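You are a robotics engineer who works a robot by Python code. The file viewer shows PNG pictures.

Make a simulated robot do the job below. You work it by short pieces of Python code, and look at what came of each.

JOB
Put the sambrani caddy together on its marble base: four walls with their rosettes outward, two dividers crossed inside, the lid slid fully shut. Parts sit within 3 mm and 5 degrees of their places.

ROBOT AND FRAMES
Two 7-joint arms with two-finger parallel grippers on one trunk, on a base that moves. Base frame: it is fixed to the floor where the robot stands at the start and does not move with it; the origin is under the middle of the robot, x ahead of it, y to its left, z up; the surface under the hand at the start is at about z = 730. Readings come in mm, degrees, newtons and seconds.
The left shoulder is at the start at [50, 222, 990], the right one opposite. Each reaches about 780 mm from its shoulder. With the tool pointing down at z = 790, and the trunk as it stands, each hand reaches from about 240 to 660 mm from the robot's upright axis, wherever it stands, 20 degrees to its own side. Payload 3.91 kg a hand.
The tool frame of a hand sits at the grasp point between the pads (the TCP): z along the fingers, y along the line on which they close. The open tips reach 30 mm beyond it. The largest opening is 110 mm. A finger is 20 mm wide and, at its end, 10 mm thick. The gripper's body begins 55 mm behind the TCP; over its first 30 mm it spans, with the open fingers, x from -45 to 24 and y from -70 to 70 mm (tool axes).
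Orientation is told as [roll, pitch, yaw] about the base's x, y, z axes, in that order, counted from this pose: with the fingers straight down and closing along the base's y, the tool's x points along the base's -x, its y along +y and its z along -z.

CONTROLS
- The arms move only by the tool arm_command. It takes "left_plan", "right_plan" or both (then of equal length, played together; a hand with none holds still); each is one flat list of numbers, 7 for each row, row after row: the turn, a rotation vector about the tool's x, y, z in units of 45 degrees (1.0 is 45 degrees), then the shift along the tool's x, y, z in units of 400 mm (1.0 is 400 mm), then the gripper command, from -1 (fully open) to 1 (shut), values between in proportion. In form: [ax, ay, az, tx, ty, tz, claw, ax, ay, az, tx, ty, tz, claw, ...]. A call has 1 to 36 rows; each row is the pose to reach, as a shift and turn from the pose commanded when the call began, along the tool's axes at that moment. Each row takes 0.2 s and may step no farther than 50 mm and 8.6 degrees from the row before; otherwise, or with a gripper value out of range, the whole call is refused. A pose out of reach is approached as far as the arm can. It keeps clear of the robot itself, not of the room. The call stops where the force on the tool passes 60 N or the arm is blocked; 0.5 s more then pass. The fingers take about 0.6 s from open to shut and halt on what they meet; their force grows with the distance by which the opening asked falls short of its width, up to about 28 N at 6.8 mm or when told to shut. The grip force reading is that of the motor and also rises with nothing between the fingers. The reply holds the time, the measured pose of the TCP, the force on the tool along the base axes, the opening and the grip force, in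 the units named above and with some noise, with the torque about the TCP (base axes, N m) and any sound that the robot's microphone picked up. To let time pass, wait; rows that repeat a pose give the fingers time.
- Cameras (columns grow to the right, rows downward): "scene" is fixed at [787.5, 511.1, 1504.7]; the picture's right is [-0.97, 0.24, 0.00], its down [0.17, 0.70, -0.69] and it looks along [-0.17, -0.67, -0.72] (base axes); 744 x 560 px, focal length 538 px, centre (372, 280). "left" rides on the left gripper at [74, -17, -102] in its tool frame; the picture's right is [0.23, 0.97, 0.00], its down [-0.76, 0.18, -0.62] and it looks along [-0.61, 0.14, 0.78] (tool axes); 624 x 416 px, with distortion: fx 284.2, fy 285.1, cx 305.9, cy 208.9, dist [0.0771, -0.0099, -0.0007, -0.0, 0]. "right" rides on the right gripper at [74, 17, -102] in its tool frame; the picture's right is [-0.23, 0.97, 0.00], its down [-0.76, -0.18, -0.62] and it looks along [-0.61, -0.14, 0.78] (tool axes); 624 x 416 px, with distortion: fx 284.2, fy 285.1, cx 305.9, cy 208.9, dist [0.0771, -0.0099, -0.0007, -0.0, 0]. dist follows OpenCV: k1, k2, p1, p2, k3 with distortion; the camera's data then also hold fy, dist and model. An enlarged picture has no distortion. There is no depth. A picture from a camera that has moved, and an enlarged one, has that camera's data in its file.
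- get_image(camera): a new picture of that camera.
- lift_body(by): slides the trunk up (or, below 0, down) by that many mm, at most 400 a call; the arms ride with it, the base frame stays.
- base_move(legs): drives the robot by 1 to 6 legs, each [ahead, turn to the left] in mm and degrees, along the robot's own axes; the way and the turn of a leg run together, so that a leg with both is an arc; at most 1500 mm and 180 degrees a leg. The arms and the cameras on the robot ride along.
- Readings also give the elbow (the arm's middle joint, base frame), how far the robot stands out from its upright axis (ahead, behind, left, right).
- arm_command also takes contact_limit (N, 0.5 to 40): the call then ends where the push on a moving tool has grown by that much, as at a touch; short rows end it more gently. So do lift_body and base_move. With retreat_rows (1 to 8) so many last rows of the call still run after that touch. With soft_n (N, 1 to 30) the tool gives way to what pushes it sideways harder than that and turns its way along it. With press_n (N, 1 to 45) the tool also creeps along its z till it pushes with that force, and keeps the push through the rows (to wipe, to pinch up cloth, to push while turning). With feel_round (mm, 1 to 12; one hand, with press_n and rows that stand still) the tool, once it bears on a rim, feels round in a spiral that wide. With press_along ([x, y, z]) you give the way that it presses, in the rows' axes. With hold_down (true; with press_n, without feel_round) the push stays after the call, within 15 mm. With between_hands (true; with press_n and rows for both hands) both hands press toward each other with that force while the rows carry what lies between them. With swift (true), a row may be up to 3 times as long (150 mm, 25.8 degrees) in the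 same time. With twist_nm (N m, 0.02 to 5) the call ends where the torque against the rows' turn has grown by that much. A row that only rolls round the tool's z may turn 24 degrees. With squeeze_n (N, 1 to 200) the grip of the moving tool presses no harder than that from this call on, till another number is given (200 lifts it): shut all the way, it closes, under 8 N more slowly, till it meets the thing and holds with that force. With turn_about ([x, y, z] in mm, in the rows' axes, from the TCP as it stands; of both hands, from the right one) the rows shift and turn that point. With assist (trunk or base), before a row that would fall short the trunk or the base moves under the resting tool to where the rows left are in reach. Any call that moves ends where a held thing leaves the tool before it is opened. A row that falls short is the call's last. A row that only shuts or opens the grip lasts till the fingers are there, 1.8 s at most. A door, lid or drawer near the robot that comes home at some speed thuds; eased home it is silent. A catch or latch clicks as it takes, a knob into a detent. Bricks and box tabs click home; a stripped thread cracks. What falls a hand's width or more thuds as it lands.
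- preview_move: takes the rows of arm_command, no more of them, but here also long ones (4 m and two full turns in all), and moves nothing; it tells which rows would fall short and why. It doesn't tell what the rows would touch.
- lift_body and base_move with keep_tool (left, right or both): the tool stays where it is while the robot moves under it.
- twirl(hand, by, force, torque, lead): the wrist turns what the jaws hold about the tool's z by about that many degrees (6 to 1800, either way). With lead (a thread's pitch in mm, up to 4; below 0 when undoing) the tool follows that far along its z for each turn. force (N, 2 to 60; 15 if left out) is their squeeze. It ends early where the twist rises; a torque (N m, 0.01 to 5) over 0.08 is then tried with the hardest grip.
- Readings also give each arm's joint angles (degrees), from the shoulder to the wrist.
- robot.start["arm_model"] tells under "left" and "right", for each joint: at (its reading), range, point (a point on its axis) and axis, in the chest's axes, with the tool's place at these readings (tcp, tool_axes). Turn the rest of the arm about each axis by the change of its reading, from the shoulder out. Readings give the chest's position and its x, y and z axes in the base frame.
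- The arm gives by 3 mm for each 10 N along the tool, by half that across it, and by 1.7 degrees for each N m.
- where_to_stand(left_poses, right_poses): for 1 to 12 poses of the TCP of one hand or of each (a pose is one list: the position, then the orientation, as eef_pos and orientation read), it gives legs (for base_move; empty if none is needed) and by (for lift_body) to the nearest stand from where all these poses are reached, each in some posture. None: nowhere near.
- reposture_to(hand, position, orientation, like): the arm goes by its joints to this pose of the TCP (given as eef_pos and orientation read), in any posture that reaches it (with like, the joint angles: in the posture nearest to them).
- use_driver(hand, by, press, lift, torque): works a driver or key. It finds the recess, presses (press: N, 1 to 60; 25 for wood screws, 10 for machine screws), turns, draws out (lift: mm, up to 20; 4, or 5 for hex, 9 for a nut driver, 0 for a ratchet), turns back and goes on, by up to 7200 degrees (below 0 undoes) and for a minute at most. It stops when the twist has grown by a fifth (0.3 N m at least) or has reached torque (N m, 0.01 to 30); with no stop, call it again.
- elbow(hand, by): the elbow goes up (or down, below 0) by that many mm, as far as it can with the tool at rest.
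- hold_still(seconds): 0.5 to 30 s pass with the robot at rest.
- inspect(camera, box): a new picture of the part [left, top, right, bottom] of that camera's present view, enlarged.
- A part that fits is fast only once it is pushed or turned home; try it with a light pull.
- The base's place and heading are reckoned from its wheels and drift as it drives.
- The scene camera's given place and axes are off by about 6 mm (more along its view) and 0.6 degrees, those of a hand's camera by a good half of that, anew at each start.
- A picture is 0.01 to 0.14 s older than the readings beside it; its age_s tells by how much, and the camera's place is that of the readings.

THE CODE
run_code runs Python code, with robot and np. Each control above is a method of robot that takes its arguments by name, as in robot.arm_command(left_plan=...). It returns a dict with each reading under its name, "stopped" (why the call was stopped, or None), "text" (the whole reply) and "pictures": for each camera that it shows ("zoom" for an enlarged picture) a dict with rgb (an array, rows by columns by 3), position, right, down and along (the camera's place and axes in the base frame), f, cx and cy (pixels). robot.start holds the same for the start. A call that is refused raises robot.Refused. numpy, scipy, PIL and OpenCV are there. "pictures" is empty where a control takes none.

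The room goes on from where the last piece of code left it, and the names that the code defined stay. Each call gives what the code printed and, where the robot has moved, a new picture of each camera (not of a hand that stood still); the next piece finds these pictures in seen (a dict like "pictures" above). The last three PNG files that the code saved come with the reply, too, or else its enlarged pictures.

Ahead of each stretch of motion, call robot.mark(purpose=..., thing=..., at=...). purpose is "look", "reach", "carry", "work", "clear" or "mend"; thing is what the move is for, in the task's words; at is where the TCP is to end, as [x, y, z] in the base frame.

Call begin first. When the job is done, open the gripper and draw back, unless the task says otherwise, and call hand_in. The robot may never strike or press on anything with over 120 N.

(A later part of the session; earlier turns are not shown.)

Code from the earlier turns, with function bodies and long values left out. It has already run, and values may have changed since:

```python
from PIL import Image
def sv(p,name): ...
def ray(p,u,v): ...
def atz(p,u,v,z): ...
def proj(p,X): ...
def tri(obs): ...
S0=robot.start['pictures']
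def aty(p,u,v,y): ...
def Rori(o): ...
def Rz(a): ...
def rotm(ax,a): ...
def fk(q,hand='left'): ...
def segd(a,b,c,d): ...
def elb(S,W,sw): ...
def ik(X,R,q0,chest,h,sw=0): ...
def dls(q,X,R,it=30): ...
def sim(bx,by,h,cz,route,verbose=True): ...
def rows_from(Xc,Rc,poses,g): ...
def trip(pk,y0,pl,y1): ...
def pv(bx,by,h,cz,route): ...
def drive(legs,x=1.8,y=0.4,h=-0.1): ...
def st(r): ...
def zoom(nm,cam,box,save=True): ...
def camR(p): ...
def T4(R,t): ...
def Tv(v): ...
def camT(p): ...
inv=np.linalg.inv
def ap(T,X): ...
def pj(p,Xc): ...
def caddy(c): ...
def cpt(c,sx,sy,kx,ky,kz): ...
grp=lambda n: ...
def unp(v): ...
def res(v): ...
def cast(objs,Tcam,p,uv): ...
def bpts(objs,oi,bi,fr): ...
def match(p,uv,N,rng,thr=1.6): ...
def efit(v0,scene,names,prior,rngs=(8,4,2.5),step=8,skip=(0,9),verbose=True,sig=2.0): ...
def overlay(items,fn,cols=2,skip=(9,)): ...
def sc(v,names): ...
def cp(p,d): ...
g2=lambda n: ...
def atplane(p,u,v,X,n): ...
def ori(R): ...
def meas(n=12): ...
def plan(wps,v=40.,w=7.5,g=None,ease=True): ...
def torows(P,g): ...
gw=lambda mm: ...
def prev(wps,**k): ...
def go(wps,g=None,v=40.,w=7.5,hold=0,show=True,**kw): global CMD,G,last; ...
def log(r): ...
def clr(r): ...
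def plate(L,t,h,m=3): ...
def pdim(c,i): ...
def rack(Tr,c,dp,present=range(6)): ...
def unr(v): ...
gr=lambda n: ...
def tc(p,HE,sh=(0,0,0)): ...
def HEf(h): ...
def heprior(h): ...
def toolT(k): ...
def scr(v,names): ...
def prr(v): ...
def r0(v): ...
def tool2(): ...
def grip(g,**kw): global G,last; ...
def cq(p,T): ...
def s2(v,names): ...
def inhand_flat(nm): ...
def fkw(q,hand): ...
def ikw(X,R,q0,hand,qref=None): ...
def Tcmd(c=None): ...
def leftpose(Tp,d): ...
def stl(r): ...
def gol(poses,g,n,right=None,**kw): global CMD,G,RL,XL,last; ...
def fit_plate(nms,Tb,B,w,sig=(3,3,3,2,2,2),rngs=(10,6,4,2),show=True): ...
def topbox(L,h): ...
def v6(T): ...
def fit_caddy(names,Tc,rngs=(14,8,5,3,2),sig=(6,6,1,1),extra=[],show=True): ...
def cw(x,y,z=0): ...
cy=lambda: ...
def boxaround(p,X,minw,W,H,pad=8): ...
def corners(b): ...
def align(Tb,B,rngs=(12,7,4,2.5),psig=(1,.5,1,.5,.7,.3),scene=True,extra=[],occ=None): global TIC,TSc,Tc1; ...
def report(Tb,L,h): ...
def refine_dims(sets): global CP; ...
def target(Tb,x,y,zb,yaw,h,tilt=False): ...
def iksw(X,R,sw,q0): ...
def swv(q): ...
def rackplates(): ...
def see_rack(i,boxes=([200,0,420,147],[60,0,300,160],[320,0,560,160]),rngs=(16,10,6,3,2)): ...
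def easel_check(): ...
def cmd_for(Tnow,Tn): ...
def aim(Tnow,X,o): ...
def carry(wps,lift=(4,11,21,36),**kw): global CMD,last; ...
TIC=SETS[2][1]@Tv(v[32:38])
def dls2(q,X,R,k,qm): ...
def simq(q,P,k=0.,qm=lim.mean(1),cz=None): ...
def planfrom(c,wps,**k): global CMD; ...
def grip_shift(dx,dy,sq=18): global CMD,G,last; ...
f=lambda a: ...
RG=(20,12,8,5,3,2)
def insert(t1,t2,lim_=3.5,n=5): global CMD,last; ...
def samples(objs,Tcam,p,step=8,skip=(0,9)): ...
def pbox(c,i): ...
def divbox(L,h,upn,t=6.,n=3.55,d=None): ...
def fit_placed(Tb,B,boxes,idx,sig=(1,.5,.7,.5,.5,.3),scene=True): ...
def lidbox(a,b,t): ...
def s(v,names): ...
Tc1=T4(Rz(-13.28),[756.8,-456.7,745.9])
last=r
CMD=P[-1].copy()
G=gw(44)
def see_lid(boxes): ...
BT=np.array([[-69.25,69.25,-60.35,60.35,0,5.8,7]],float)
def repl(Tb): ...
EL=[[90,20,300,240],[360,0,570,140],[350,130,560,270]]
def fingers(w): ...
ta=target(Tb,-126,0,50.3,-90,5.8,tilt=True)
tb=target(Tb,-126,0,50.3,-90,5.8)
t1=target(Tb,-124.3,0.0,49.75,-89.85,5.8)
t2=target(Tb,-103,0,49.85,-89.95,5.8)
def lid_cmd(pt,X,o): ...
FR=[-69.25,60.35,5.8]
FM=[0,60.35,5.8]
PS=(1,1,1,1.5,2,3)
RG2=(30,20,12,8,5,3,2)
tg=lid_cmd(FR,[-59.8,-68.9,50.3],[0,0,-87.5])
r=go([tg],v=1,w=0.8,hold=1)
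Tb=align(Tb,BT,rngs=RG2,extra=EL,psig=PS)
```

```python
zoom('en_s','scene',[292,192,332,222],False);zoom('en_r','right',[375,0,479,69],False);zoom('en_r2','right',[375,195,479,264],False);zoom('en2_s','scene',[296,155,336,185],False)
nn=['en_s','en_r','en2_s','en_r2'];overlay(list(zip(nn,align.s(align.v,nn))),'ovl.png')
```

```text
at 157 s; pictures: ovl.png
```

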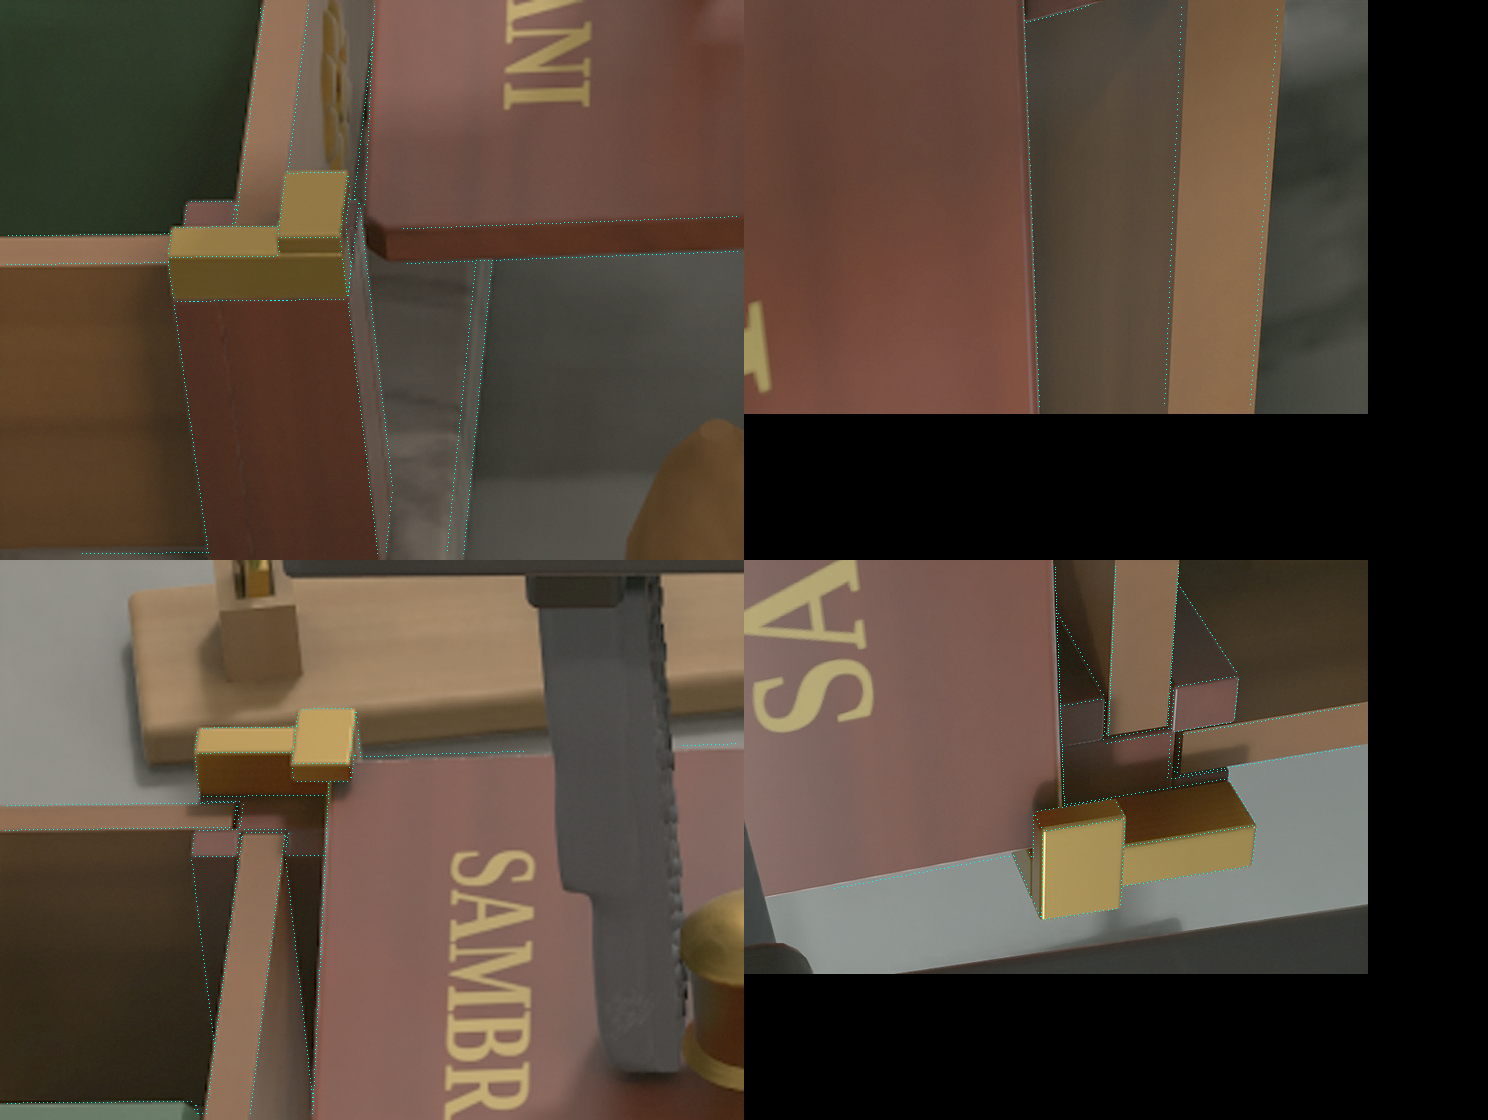

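```python
tg=lid_cmd(FR,[-60.0,-69.0,50.8],[0.1,-0.15,-87.85])
r=go([tg],v=3,hold=1,show=False);log(r)
Tb=align(Tb,BT,rngs=RG,extra=EL,psig=PS);repl(Tb)
```

```text
step [ 0.33 -0.01  0.57  0.18  0.18 -0.06]
cam in tcp [  73.96   17.07 -102.01] [-27.3  -34.5   98.84] in cmd [  72.95   17.19 -102.06] [-26.99 -34.25  99.08]
{'a55_p-1-1': (232, 239, 0.26), 'a55_p1-1': (186, 192, 0.63), 'a55_w0': (102, 102, 0.83), 'a55_w1': (91, 91, 0.12), 'a55_w2': (48, 50, 0.1), 'a55_w3': (203, 203, 0.28), 'a55_s': (528, 544, 0.34)}
dv [ 1.32  0.22 -0.2  -0.08 -0.16  0.08  0.    0.03  0.02  0.08 -0.05  0.01  0.06  0.17  0.03  0.   -0.   -0.01]
tool in caddy [-124.3    -2.66   88.26] [  0.48   1.72 -90.26] 
part in tool [-0.57  0.38 31.85  0.19 -1.61 -2.48] 
caddy in world [ 756.26 -457.48  745.49    0.17    0.06  -13.19]
lid underside: front L [-65.98  69.26  51.07] front R [-60.64 -69.14  50.84] back L [-186.58   64.61   50.37] back R [-181.25  -73.79   50.15] 
 centre [-123.61   -2.26   50.61] ori [  0.33   0.09 -87.79]
at 158 s; pictures: scene, left
```

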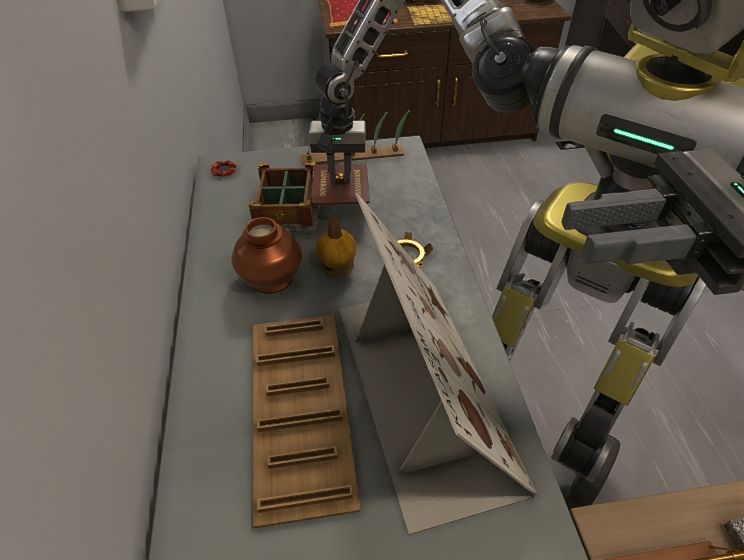

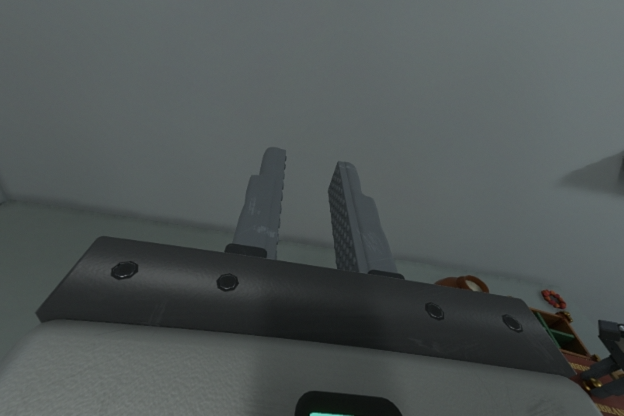

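```python
robot.mark(purpose='work',thing='lid',at=[float(x) for x in cw(1,0,87.5)])
t1=lid_cmd(FR,[-60.2,-69.1,50.8],[0.3,0.03,-88.1]);t2=lid_cmd(FR,[-57,-69.15,50.75],[0.3,0.0,-89.8])
r=insert(t1,t2,lim_=3,n=5)
Tb=align(Tb,BT,rngs=RG2,extra=EL,psig=PS);repl(Tb);zoom('en','scene',[285,155,345,215])
```

```text
step [ 0.89  0.23 -0.09 -0.03 -0.07 -0.31]
step [ 6.38  0.83 -0.2  -0.02 -0.1  -2.01]
stop: None
   t 159.6
   right_eef_pos [641.8, -429.6, 834.0]
   right_orientation [0.4, 1.3, -105.7]
   right_ft_force [-0.9, -0.2, -0.7]
   right_moment [0.0, 0.0, 0.01]
   right_gripper_width 19.6
   right_grip_force 21.9
   right_joint angles [44.7, 130.8, -100.0, 115.5, -75.5, 37.1, -59.5]
   right_elbow [461.3, -463.8, 1248.1]
   chest position [221.5, -63.2, 1122.1]
   robot x, y, heading [226.1, -61.7, 40.7]
cam in tcp [  75.21   18.66 -101.69] [-27.49 -34.69  98.72] in cmd [  76.62   19.4  -101.39] [-27.48 -34.8   99.2 ]
{'a56_p-1-1': (222, 226, 0.34), 'a56_p-11': (46, 46, 0.08), 'a56_p1-1': (207, 214, 0.5), 'a56_w0': (103, 103, 0.73), 'a56_w1': (113, 113, 0.19), 'a56_w2': (50, 50, 0.2), 'a56_w3': (199, 199, 0.29), 'a56_s': (530, 536, 0.36)}
dv [-0.31 -0.45  0.09  0.03 -0.02 -0.01  0.13 -0.09 -0.02 -0.11  0.43 -0.14 -0.01  0.05  0.23  0.   -0.    0.  ]
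tool in caddy [-117.82    0.17   87.93] [  0.35   1.24 -92.43] 
part in tool [-0.45  0.29 31.83  0.09 -1.17 -2.62] 
caddy in world [ 757.36 -456.53  746.06    0.02   -0.03  -13.29]
lid underside: front L [-57.17  69.84  50.67] front R [-56.73 -68.66  50.53] back L [-177.87   69.46   50.05] back R [-177.43  -69.04   49.92] 
 centre [-117.3     0.4    50.29] ori [  0.29   0.05 -89.82]
at 160 s; pictures: scene, right, en.png
```

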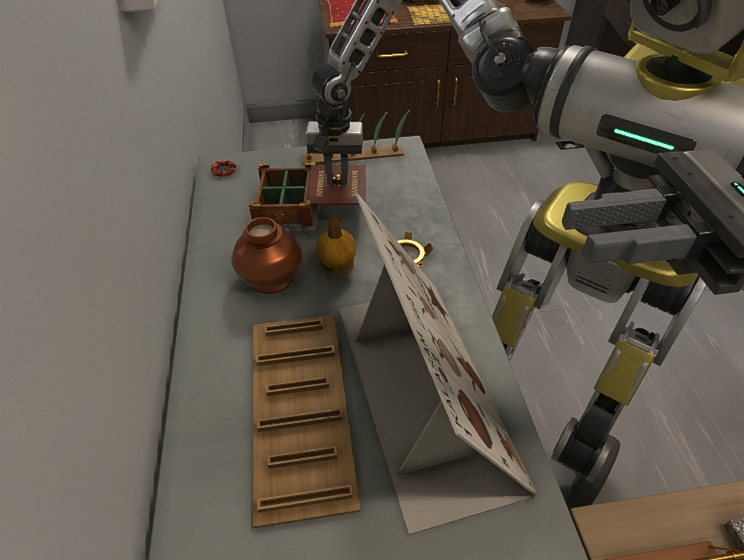

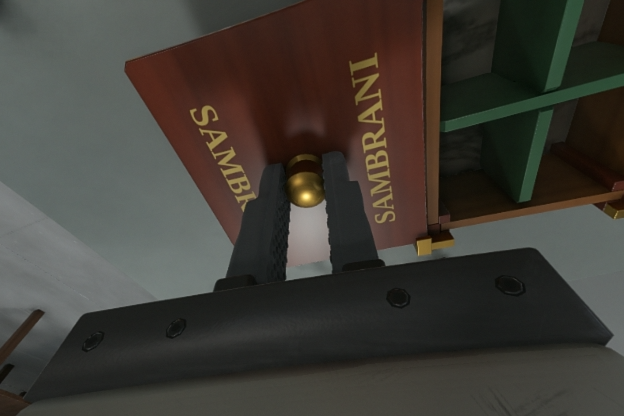

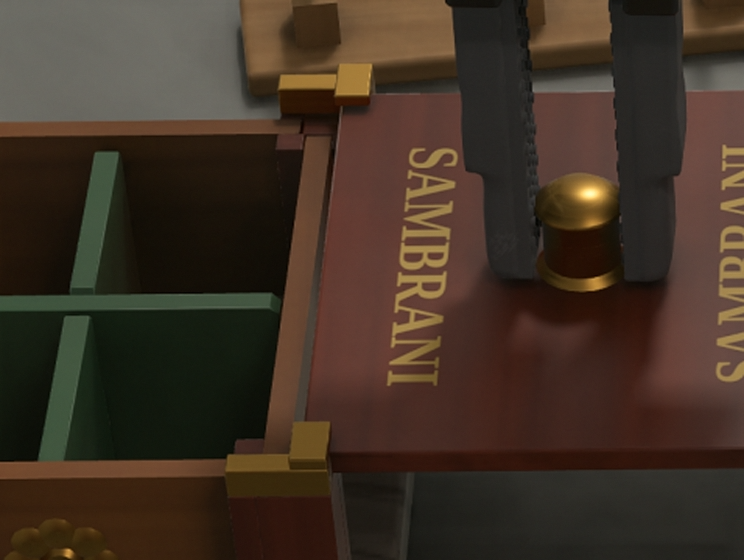

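```python
t2=lid_cmd(FM,[35,0.1,50.5],[0.1,0.03,-89.95])
r=go([t2],v=5,contact_limit=4);log(r)
Tb=align(Tb,BT,rngs=RG2,extra=EL,psig=PS);repl(Tb);zoom('en','scene',[238,145,358,235])
```

```text
step [ 89.72 -20.72   0.06  -0.19  -0.03  -0.14]
stop: None
   t 164.1
   right_eef_pos [730.0, -452.7, 835.9]
   right_orientation [0.2, 1.5, -105.6]
   right_ft_force [-0.2, -0.2, -1.4]
   right_moment [-0.01, -0.01, -0.01]
   right_gripper_width 19.6
   right_grip_force 21.2
   right_joint angles [47.5, 119.2, -93.2, 95.0, -67.1, 48.2, -67.7]
   right_elbow [506.3, -467.4, 1207.8]
   chest position [221.5, -63.1, 1122.1]
   robot x, y, heading [226.1, -61.7, 40.7]
   cmd [ 730.86 -451.68  834.3     0.14    1.31  254.64] 20
cam in tcp [  76.55   18.45 -100.77] [-27.5  -34.68  98.89] in cmd [  74.97   18.09 -102.67] [-27.32 -34.57  99.17]
{'a57_p-1-1': (77, 79, 0.63), 'a57_p-11': (376, 383, 0.51), 'a57_p1-1': (316, 331, 0.3), 'a57_w0': (174, 175, 0.41), 'a57_w1': (150, 150, 0.53), 'a57_w2': (47, 47, 0.09), 'a57_w3': (241, 244, 0.29), 'a57_s': (582, 590, 0.34)}
dv [ 0.66  0.19  0.73  0.01 -0.05  0.05  0.08 -0.07 -0.11 -0.03 -0.07  0.11 -0.14 -0.08  0.94 -0.   -0.    0.  ]
tool in caddy [-26.11  -0.37  88.76] [  0.2    1.41 -92.47] 
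part in tool [-0.37  0.22 31.72  0.06 -1.24 -2.51] 
caddy in world [ 756.48 -457.21  746.62    0.05   -0.02  -13.23]
lid underside: front L [34.56 69.32 51.61] front R [ 34.64 -69.17  51.23] back L [-86.14  69.26  51.24] back R [-86.06 -69.24  50.86] 
 centre [-25.75   0.04  51.24] ori [  0.18   0.16 -89.97]
at 164 s; pictures: scene, right, en.png
```

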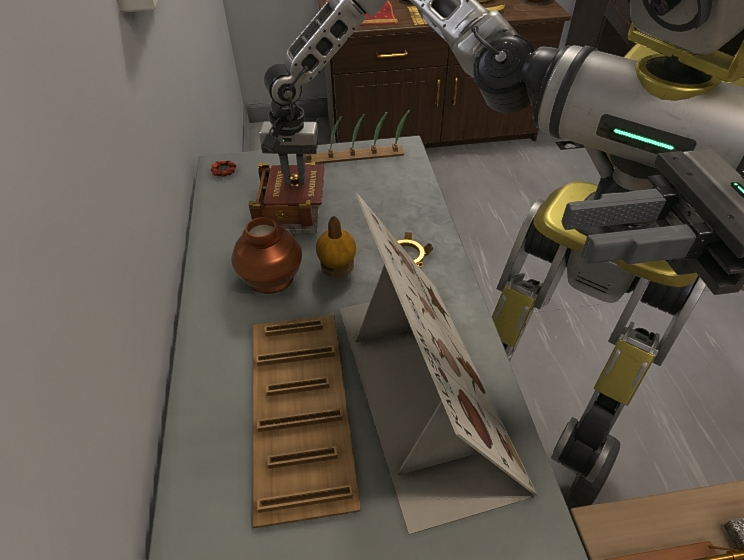

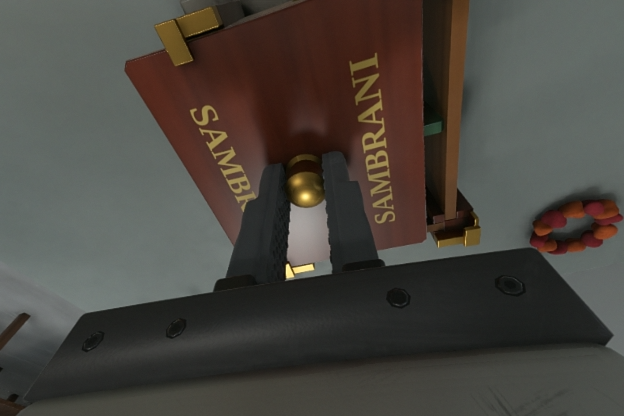

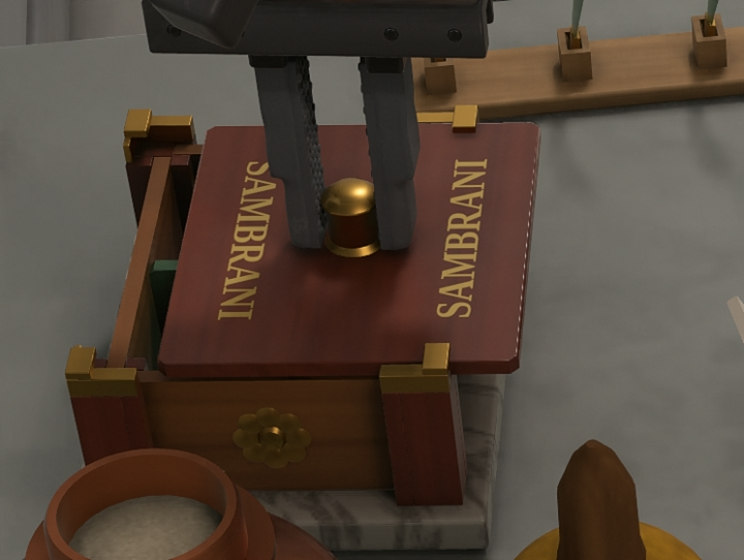

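```python
t2=lid_cmd(FM,[52.8,0.05,50.35],[0.05,0.03,-89.97])
r=go([t2],v=4,contact_limit=4);log(r)
Tb=align(Tb,BT,rngs=RG2,extra=EL,psig=PS);repl(Tb)
```

```text
step [17.83 -4.02 -0.96 -0.12 -0.13 -0.01]
stop: None
   t 165.6
   right_eef_pos [749.1, -455.8, 833.2]
   right_orientation [0.2, 1.5, -105.6]
   right_ft_force [-0.9, 0.9, -0.7]
   right_moment [-0.01, 0.05, -0.01]
   right_gripper_width 19.6
   right_grip_force 21.8
   right_joint angles [47.9, 116.3, -92.1, 90.0, -65.9, 50.4, -69.5]
   right_elbow [517.6, -466.9, 1198.7]
   chest position [221.5, -63.1, 1122.1]
   robot x, y, heading [226.1, -61.7, 40.7]
   cmd [ 748.69 -455.7   833.34    0.02    1.18  254.63] 6
cam in tcp [  75.71   18.19 -102.99] [-27.42 -34.66  98.83] in cmd [  75.07   18.58 -103.33] [-27.22 -34.35  99.17]
{'a58_p-1-1': (54, 54, 0.08), 'a58_p-11': (356, 363, 0.63), 'a58_p1-1': (220, 221, 0.44), 'a58_p11': (49, 49, 0.1), 'a58_w0': (126, 126, 0.39), 'a58_w1': (174, 174, 0.22), 'a58_w2': (49, 49, 0.19), 'a58_w3': (171, 172, 0.45), 'a58_s': (549, 551, 0.31)}
dv [-0.24 -0.13  0.1   0.05 -0.18  0.08 -0.09 -0.06  0.16  0.09 -0.29 -0.03  0.03  0.07  0.35  0.   -0.    0.  ]
tool in caddy [-7.32 -0.31 87.73] [  0.14   1.31 -92.48] 
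part in tool [-0.46  0.16 31.88  0.14 -1.54 -2.54] 
caddy in world [ 757.14 -456.25  746.02    0.16   -0.08  -13.2 ]
lid underside: front L [53.2  69.24 49.79] front R [ 53.34 -69.26  50.33] back L [-67.49  69.12  49.75] back R [-67.36 -69.38  50.29] 
 centre [-7.08 -0.07 50.04] ori [  0.02  -0.23 -89.94]
at 166 s; pictures: scene, right
```

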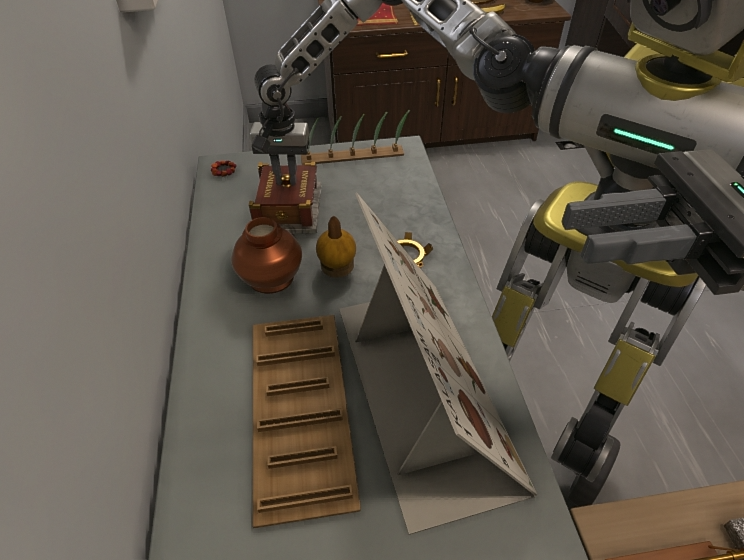

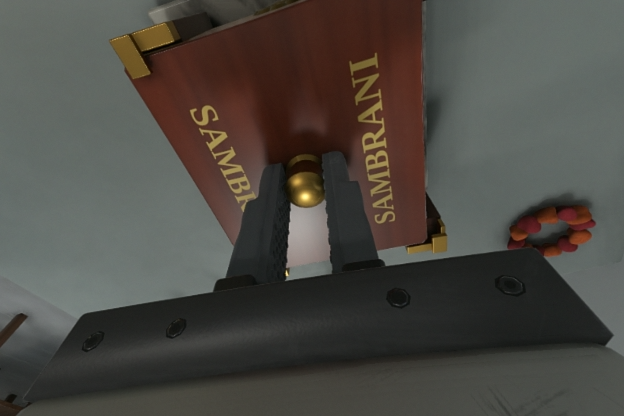

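```python
t2=lid_cmd(FM,[62.0,0.0,50.2],[0.02,-0.2,-89.95])
r=go([t2],v=1.6,contact_limit=3);log(r)
Tb=align(Tb,BT,rngs=RG2,extra=EL,psig=PS);repl(Tb);zoom('en','scene',[238,150,348,235])
```

```text
step [ 8.51 -1.95  0.12  0.    0.03 -0.01]
stopped in row 6 (right hand): the force on the tool changed by as much as was asked; the commanded pose now lies on the row's line, as far along as the tool got
stop: stopped in row 6 (right hand): the force on the tool changed by as much as was asked; the commanded pose now lies on the row's line, as far along as the tool got
   t 167.2
   right_eef_pos [753.9, -456.9, 835.2]
   right_orientation [0.2, 1.5, -105.6]
   right_ft_force [-0.3, 0.1, -0.9]
   right_moment [0.02, -0.07, 0.02]
   right_gripper_width 19.6
   right_grip_force 21.4
   right_joint angles [47.9, 115.7, -91.8, 88.9, -65.6, 50.8, -69.9]
   right_elbow [519.8, -464.2, 1196.7]
   chest position [221.5, -63.1, 1122.1]
   robot x, y, heading [226.2, -61.7, 40.7]
   cmd [ 753.9 -456.9  835.2    0.2    1.5  254.4] 7
cam in tcp [  74.19   18.08 -101.53] [-27.54 -34.56  98.91] in cmd [  74.19   18.08 -101.53] [-27.54 -34.56  98.91]
{'a59_p-1-1': (56, 56, 0.16), 'a59_p-11': (360, 368, 0.5), 'a59_p1-1': (205, 205, 0.42), 'a59_p11': (50, 50, 0.1), 'a59_w0': (120, 120, 0.39), 'a59_w1': (179, 179, 0.17), 'a59_w2': (48, 48, 0.19), 'a59_w3': (160, 160, 0.39), 'a59_s': (562, 566, 0.32)}
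dv [ 0.37 -0.52  1.39  0.12 -0.2   0.1   0.01 -0.07 -0.05 -0.03 -0.01  0.02  0.08  0.08  0.54  0.   -0.01  0.  ]
tool in caddy [-2.73 -0.36 87.69] [  0.13   1.29 -92.51] 
part in tool [-0.45  0.09 31.84  0.11 -1.54 -2.52] 
caddy in world [ 757.45 -456.99  747.29    0.17   -0.16  -13.18]
lid underside: front L [57.79 69.12 49.79] front R [ 57.8  -69.38  50.42] back L [-62.91  69.11  49.69] back R [-62.9  -69.39  50.32] 
 centre [-2.56 -0.13 50.05] ori [  0.05  -0.26 -90.  ]
at 167 s; pictures: scene, right, en.png
```

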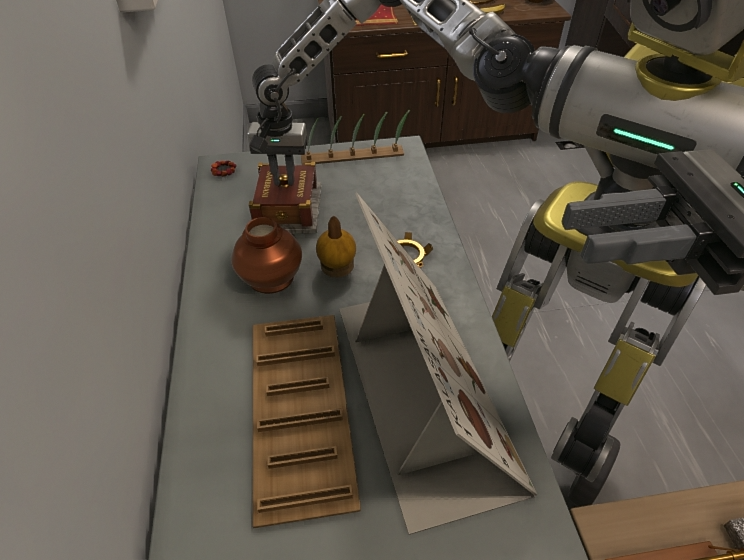

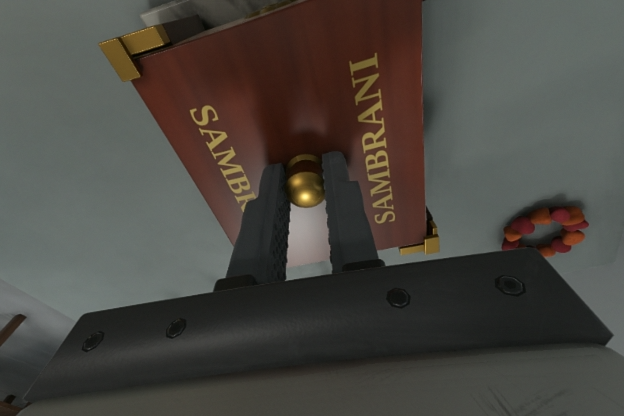

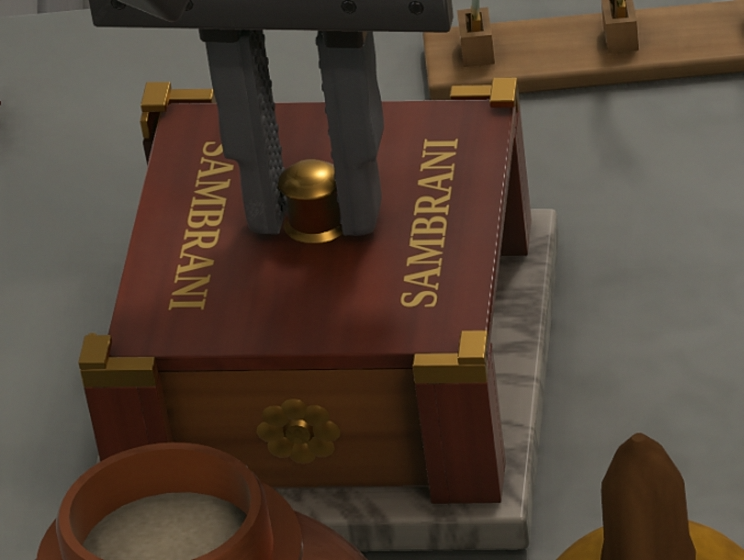

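```python
def push(d):
    global CMD,last
    dv=Rz(-13.22)@[d,0,0];P=np.array([CMD+np.r_[dv*a,0,0,0] for a in(.45,.85,1,1)])
    r=robot.arm_command(right_plan=torows(P,G));last=r;CMD=P[-1].copy();st(r);log(r)
push(2.8)
Tb=align(Tb,BT,rngs=RG2,extra=EL,psig=PS);repl(Tb);zoom('en','scene',[240,155,290,195]);zoom('en_r2','right',[375,195,479,264])
```

```text
stop: None
   t 168.1
   right_eef_pos [753.2, -457.6, 835.4]
   right_orientation [0.2, 1.6, -105.8]
   right_ft_force [-0.9, 3.5, -0.5]
   right_moment [0.03, 0.01, -0.04]
   right_gripper_width 19.6
   right_grip_force 20.8
   right_joint angles [48.0, 115.4, -91.8, 88.3, -65.4, 51.1, -70.3]
   right_elbow [520.7, -464.4, 1198.0]
   chest position [221.4, -62.8, 1122.1]
   robot x, y, heading [226.1, -61.7, 40.7]
cam in tcp [ 74.77  19.58 -99.78] [-27.56 -34.56  98.62] in cmd [  73.56   16.55 -100.15] [-27.43 -34.55  98.82]
{'a60_p-1-1': (55, 55, 0.13), 'a60_p-11': (356, 366, 0.48), 'a60_p1-1': (193, 194, 0.46), 'a60_p11': (48, 48, 0.08), 'a60_w0': (118, 118, 0.37), 'a60_w1': (179, 179, 0.18), 'a60_w2': (49, 49, 0.21), 'a60_w3': (158, 158, 0.38), 'a60_s': (555, 559, 0.33)}
dv [ 1.05  0.49  0.75  0.18 -0.25  0.03 -0.   -0.02  0.01 -0.08 -0.02  0.02  0.12  0.05  0.46  0.   -0.01  0.  ]
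tool in caddy [-1.35 -0.37 87.72] [  0.04   1.32 -92.5 ] 
part in tool [-0.46  0.07 31.85  0.03 -1.56 -2.5 ] 
caddy in world [ 756.41 -457.31  746.63    0.21   -0.22  -13.26]
lid underside: front L [59.11 69.12 49.82] front R [ 59.09 -69.38  50.4 ] back L [-61.59  69.13  49.75] back R [-61.61 -69.37  50.32] 
 centre [-1.25 -0.13 50.07] ori [  0.04  -0.24 -90.01]
at 168 s; pictures: scene, left, en.png, en_r2.png
```

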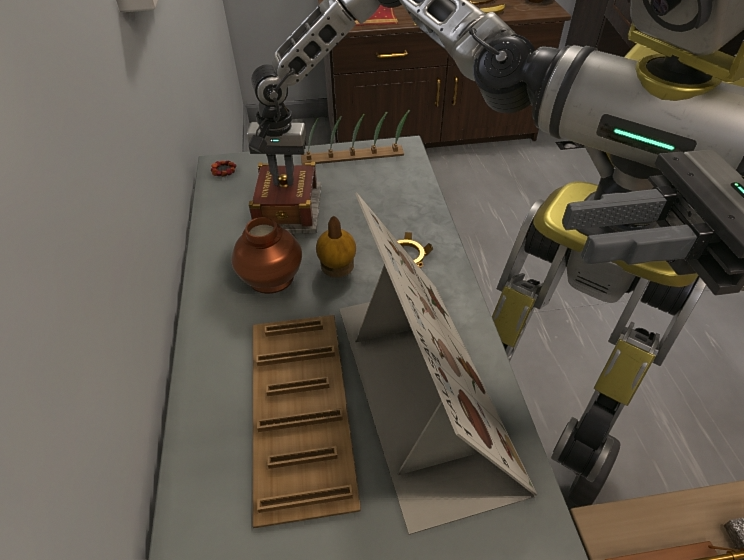

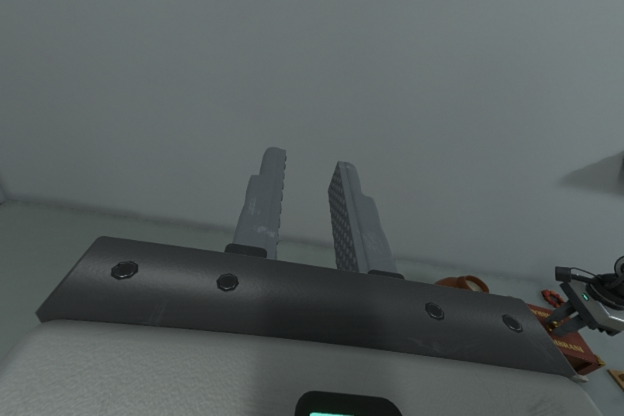

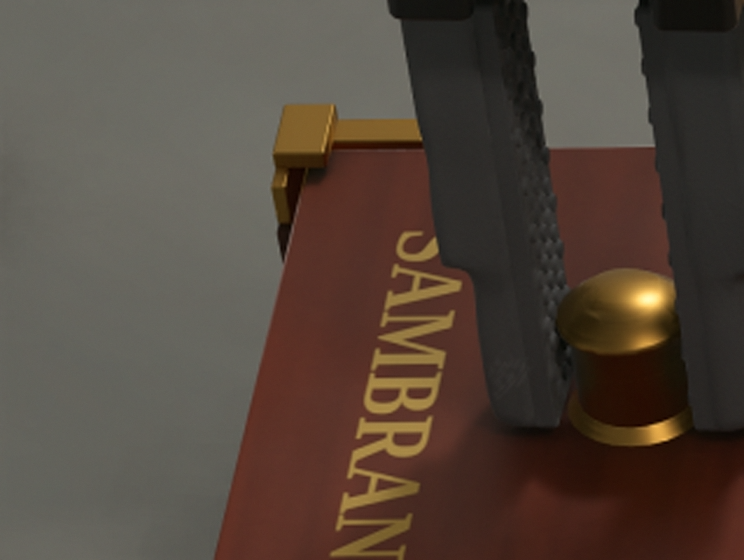

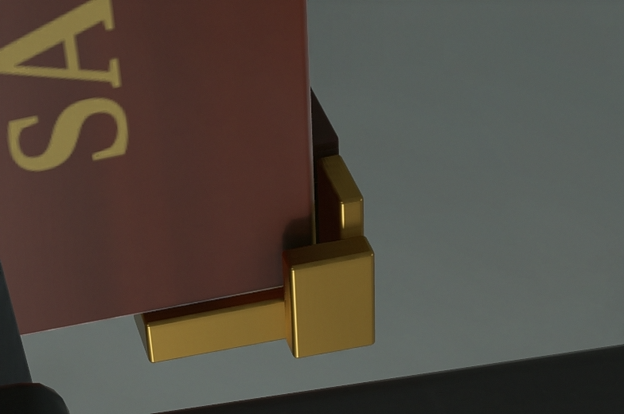

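```python
def push(d,dy=0):
    global CMD,last
    dv=Rz(-13.22)@[d,dy,0];P=np.array([CMD+np.r_[dv*a,0,0,0] for a in(.45,.85,1,1)])
    r=robot.arm_command(right_plan=torows(P,G));last=r;CMD=P[-1].copy();st(r);log(r)
push(1.7,0.5)
Tb=align(Tb,BT,rngs=RG2,extra=EL,psig=PS);repl(Tb);zoom('en','scene',[240,155,290,195]);zoom('en_r2','right',[375,195,479,264])
```

```text
stop: None
   t 169.0
   right_eef_pos [757.1, -457.5, 835.2]
   right_orientation [0.2, 1.5, -105.7]
   right_ft_force [-2.6, 2.0, -0.6]
   right_moment [-0.01, 0.0, -0.04]
   right_gripper_width 19.6
   right_grip_force 21.2
   right_joint angles [47.9, 115.1, -91.6, 87.9, -65.4, 51.3, -70.3]
   right_elbow [525.7, -462.6, 1193.7]
   chest position [221.2, -63.0, 1122.1]
   robot x, y, heading [226.1, -61.7, 40.7]
cam in tcp [  73.54   17.51 -100.35] [-27.47 -34.58  98.73] in cmd [  73.11   16.4  -100.36] [-27.44 -34.61  98.82]
{'a61_p-1-1': (54, 54, 0.1), 'a61_p-11': (366, 372, 0.47), 'a61_p1-1': (177, 178, 0.36), 'a61_p11': (46, 46, 0.06), 'a61_w0': (115, 115, 0.41), 'a61_w1': (200, 200, 0.2), 'a61_w2': (48, 48, 0.18), 'a61_w3': (145, 145, 0.35), 'a61_s': (558, 562, 0.33)}
dv [ 0.55 -0.31  0.78  0.2  -0.28  0.09  0.03 -0.04  0.   -0.09  0.15  0.01  0.13  0.03  0.38  0.   -0.01  0.  ]
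tool in caddy [ 0.44 -0.35 87.71] [  0.     1.21 -92.52] 
part in tool [-0.43  0.02 31.85 -0.06 -1.41 -2.49] 
caddy in world [ 757.36 -457.    746.67    0.25   -0.25  -13.2 ]
lid underside: front L [60.86 69.09 49.91] front R [ 60.79 -69.41  50.38] back L [-59.84  69.16  49.74] back R [-59.91 -69.34  50.2 ] 
 centre [ 0.48 -0.13 50.06] ori [  0.08  -0.19 -90.03]
at 169 s; pictures: scene, left, en.png, en_r2.png
```

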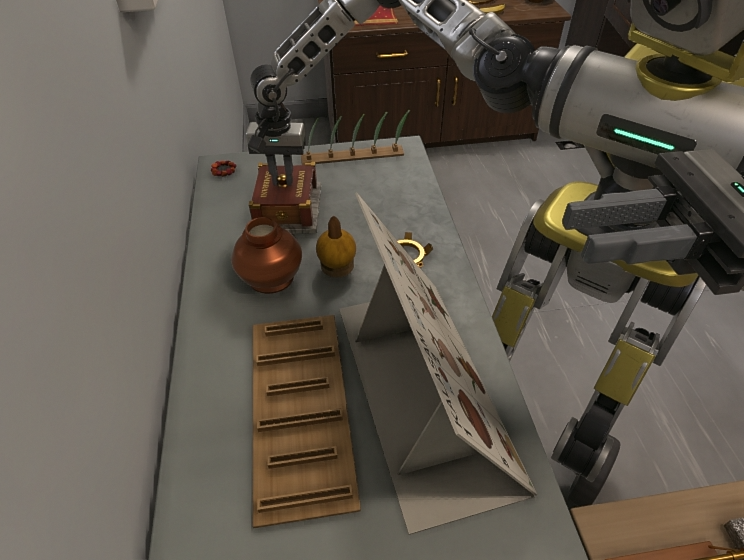

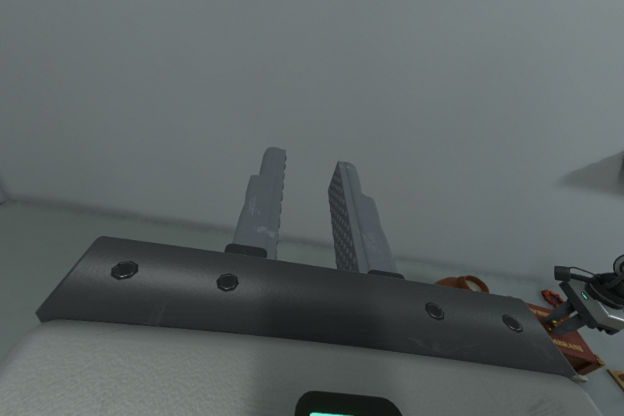

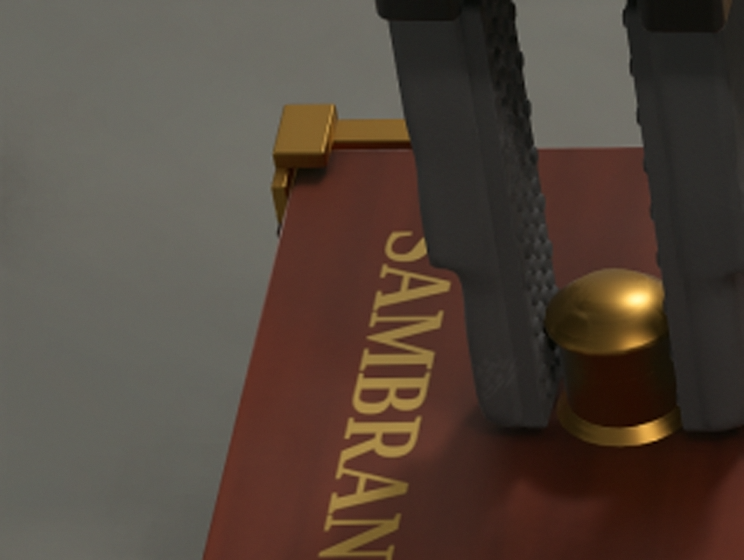

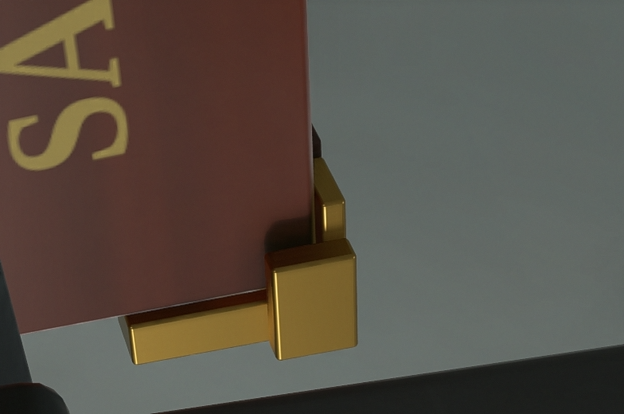

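```python
robot.mark(purpose='clear',thing='lid',at=[735,-460,950])
r=grip(gw(46));r=go([[CMD[0],CMD[1],875,0.1,1,254.4],[735,-460,950,0,0,254.4]]);log(r)
# final check from where the hand ended
Tb=inv(toolT(-1))@Tc1@T4(Rori([0,0,-90]),[0.5,-0.1,55.8])
Tb=align(Tb,BT,rngs=RG,extra=[[200,0,500,200]],psig=PS);repl(Tb)
easel_check()
a=S0['scene']['rgb'];b=robot.get_image(camera='scene')['pictures']['scene']['rgb']
Image.fromarray(np.concatenate([a[95:540,180:560],b[95:540,180:560]],1)).resize((1520,890)).save('cmp.png')
zoom('fin','scene',[238,150,348,235]);zoom('fin2','right',[210,0,500,193])
```

```text
stop: None
   t 169.6
   right_eef_pos [757.1, -457.7, 835.0]
   right_orientation [0.2, 1.5, -105.7]
   right_ft_force [-0.5, -0.4, 0.3]
   right_moment [-0.01, -0.01, -0.02]
   right_gripper_width 46.0
   right_grip_force 0.1
   right_joint angles [47.9, 115.0, -91.5, 87.6, -65.4, 51.4, -70.4]
   right_elbow [525.7, -462.6, 1193.7]
   chest position [221.5, -63.1, 1122.1]
   robot x, y, heading [226.2, -61.7, 40.7]
stop: None
   t 171.2
   right_eef_pos [734.7, -460.5, 949.0]
   right_orientation [-0.3, -0.1, -105.6]
   right_ft_force [0.8, -0.5, -0.8]
   right_moment [-0.02, 0.04, 0.03]
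   right_gripper_width 46.0
   right_grip_force 0.1
   right_joint angles [45.6, 129.4, -76.8, 95.8, -63.8, 66.4, -69.7]
   right_elbow [466.5, -460.8, 1249.8]
   chest position [221.4, -63.1, 1122.1]
   robot x, y, heading [226.2, -61.7, 40.7]
   cmd [ 735.  -460.   950.    -0.    -0.   254.4] 5
cam in tcp [  75.37   18.66 -101.93] [-27.43 -34.64  98.82] in cmd [  74.98   19.04 -100.7 ] [-27.31 -34.96  98.69]
{'a62_p-1-1': (195, 197, 0.51), 'a62_p-11': (91, 91, 0.31), 'a62_p1-1': (186, 192, 0.41), 'a62_w0': (76, 76, 0.18), 'a62_w1': (193, 193, 0.27), 'a62_s': (594, 598, 0.34)}
dv [ 0.4   0.43  0.67  0.13 -0.19  0.09 -0.02 -0.18 -0.87 -0.22  0.03 -0.04  0.18  0.25  0.16  0.01 -0.01  0.  ]
tool in caddy [-19.43  -7.73 202.4 ] [ -0.43  -0.3  -92.48] 
part in tool [  9.09  20.62 146.27  -0.52   0.13  -2.43] 
caddy in world [ 756.89 -456.42  746.64    0.17   -0.16  -13.19]
lid underside: front L [60.85 68.94 50.03] front R [ 60.73 -69.56  50.4 ] back L [-59.85  69.04  49.85] back R [-59.97 -69.46  50.23] 
 centre [ 0.44 -0.26 50.13] ori [  0.08  -0.16 -90.05]
easel shift px [[-0.5, -0.6000000238418579], [0.30000001192092896, 0.4000000059604645], [-0.0, 0.0], [0.20000000298023224, -0.0], [-0.0, 0.0], [0.0, -0.0], [-0.30000001192092896, -0.20000000298023224], [0.10000000149011612, -0.10000000149011612]]
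at 171 s; pictures: scene, right, cmp.png, fin.png, fin2.png
```

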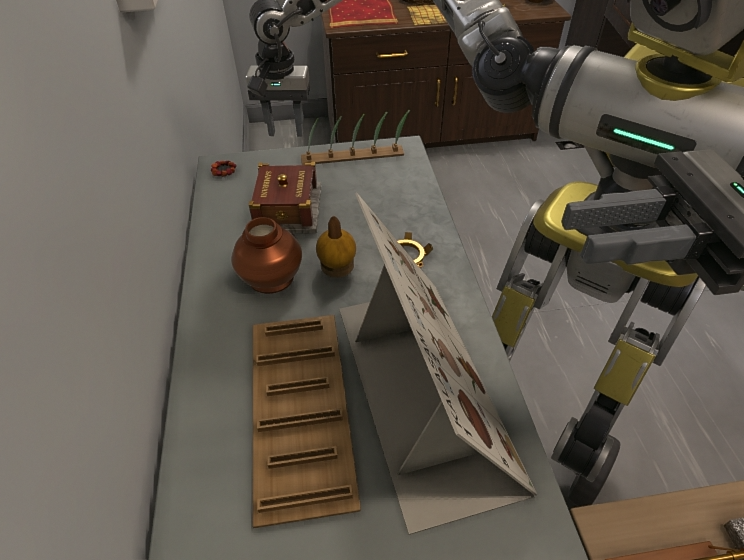

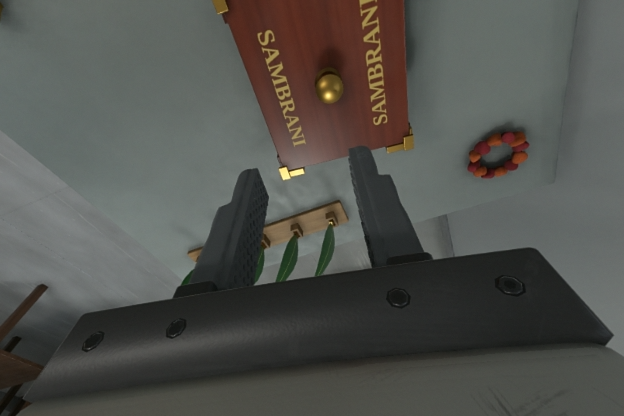

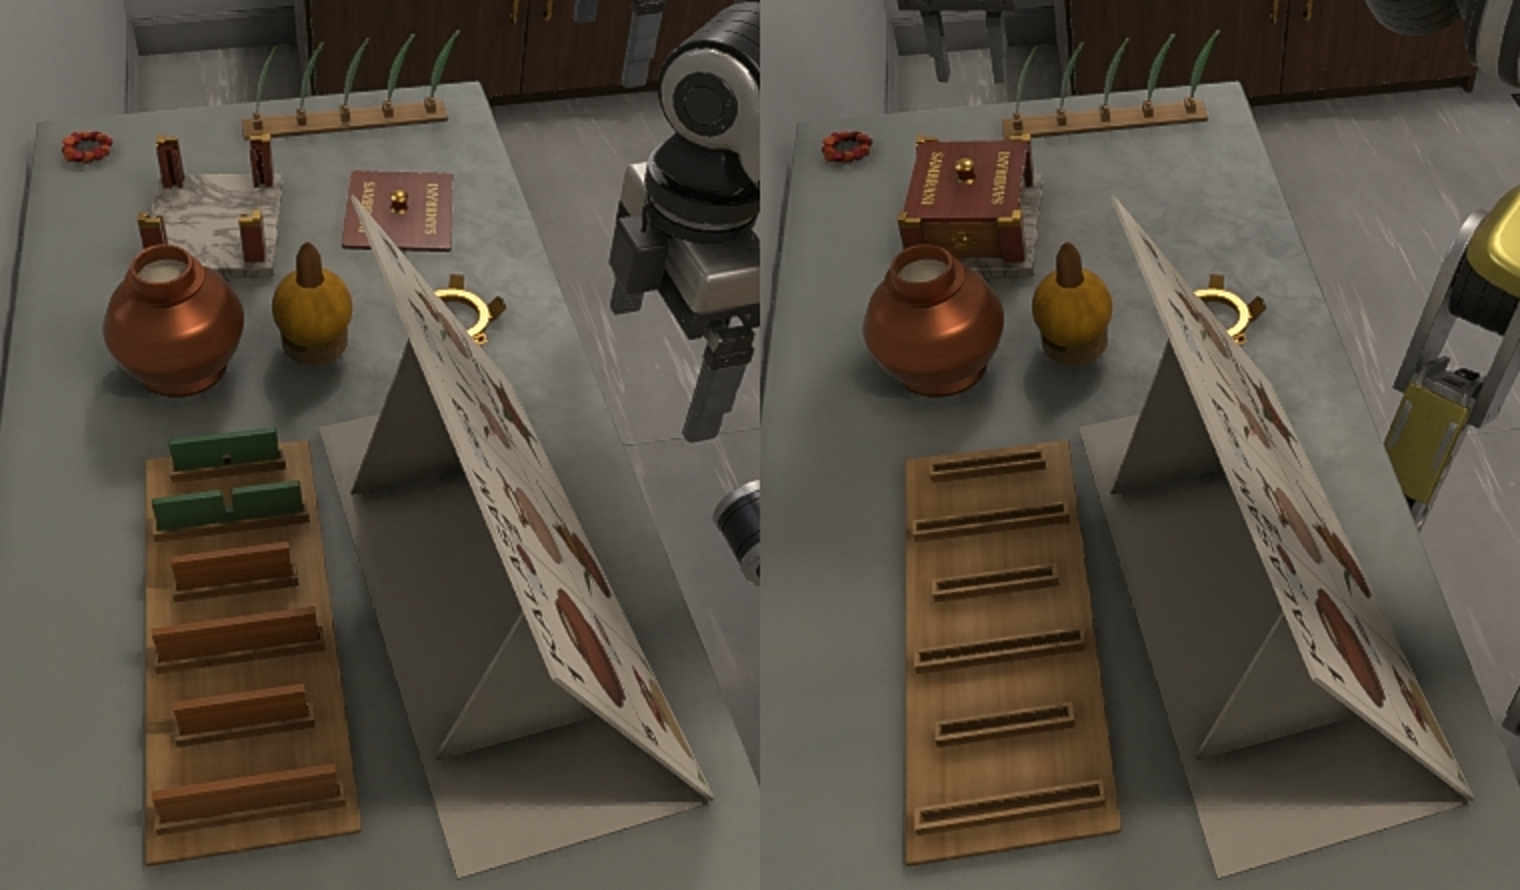

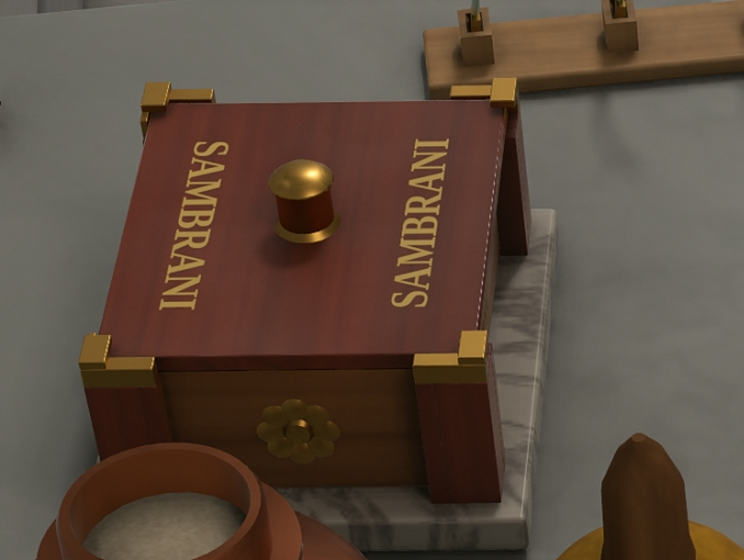

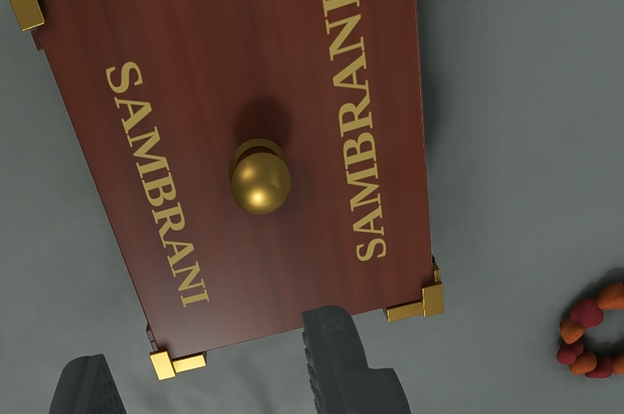

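Request:
hand_in()

```text
Handed in.
```

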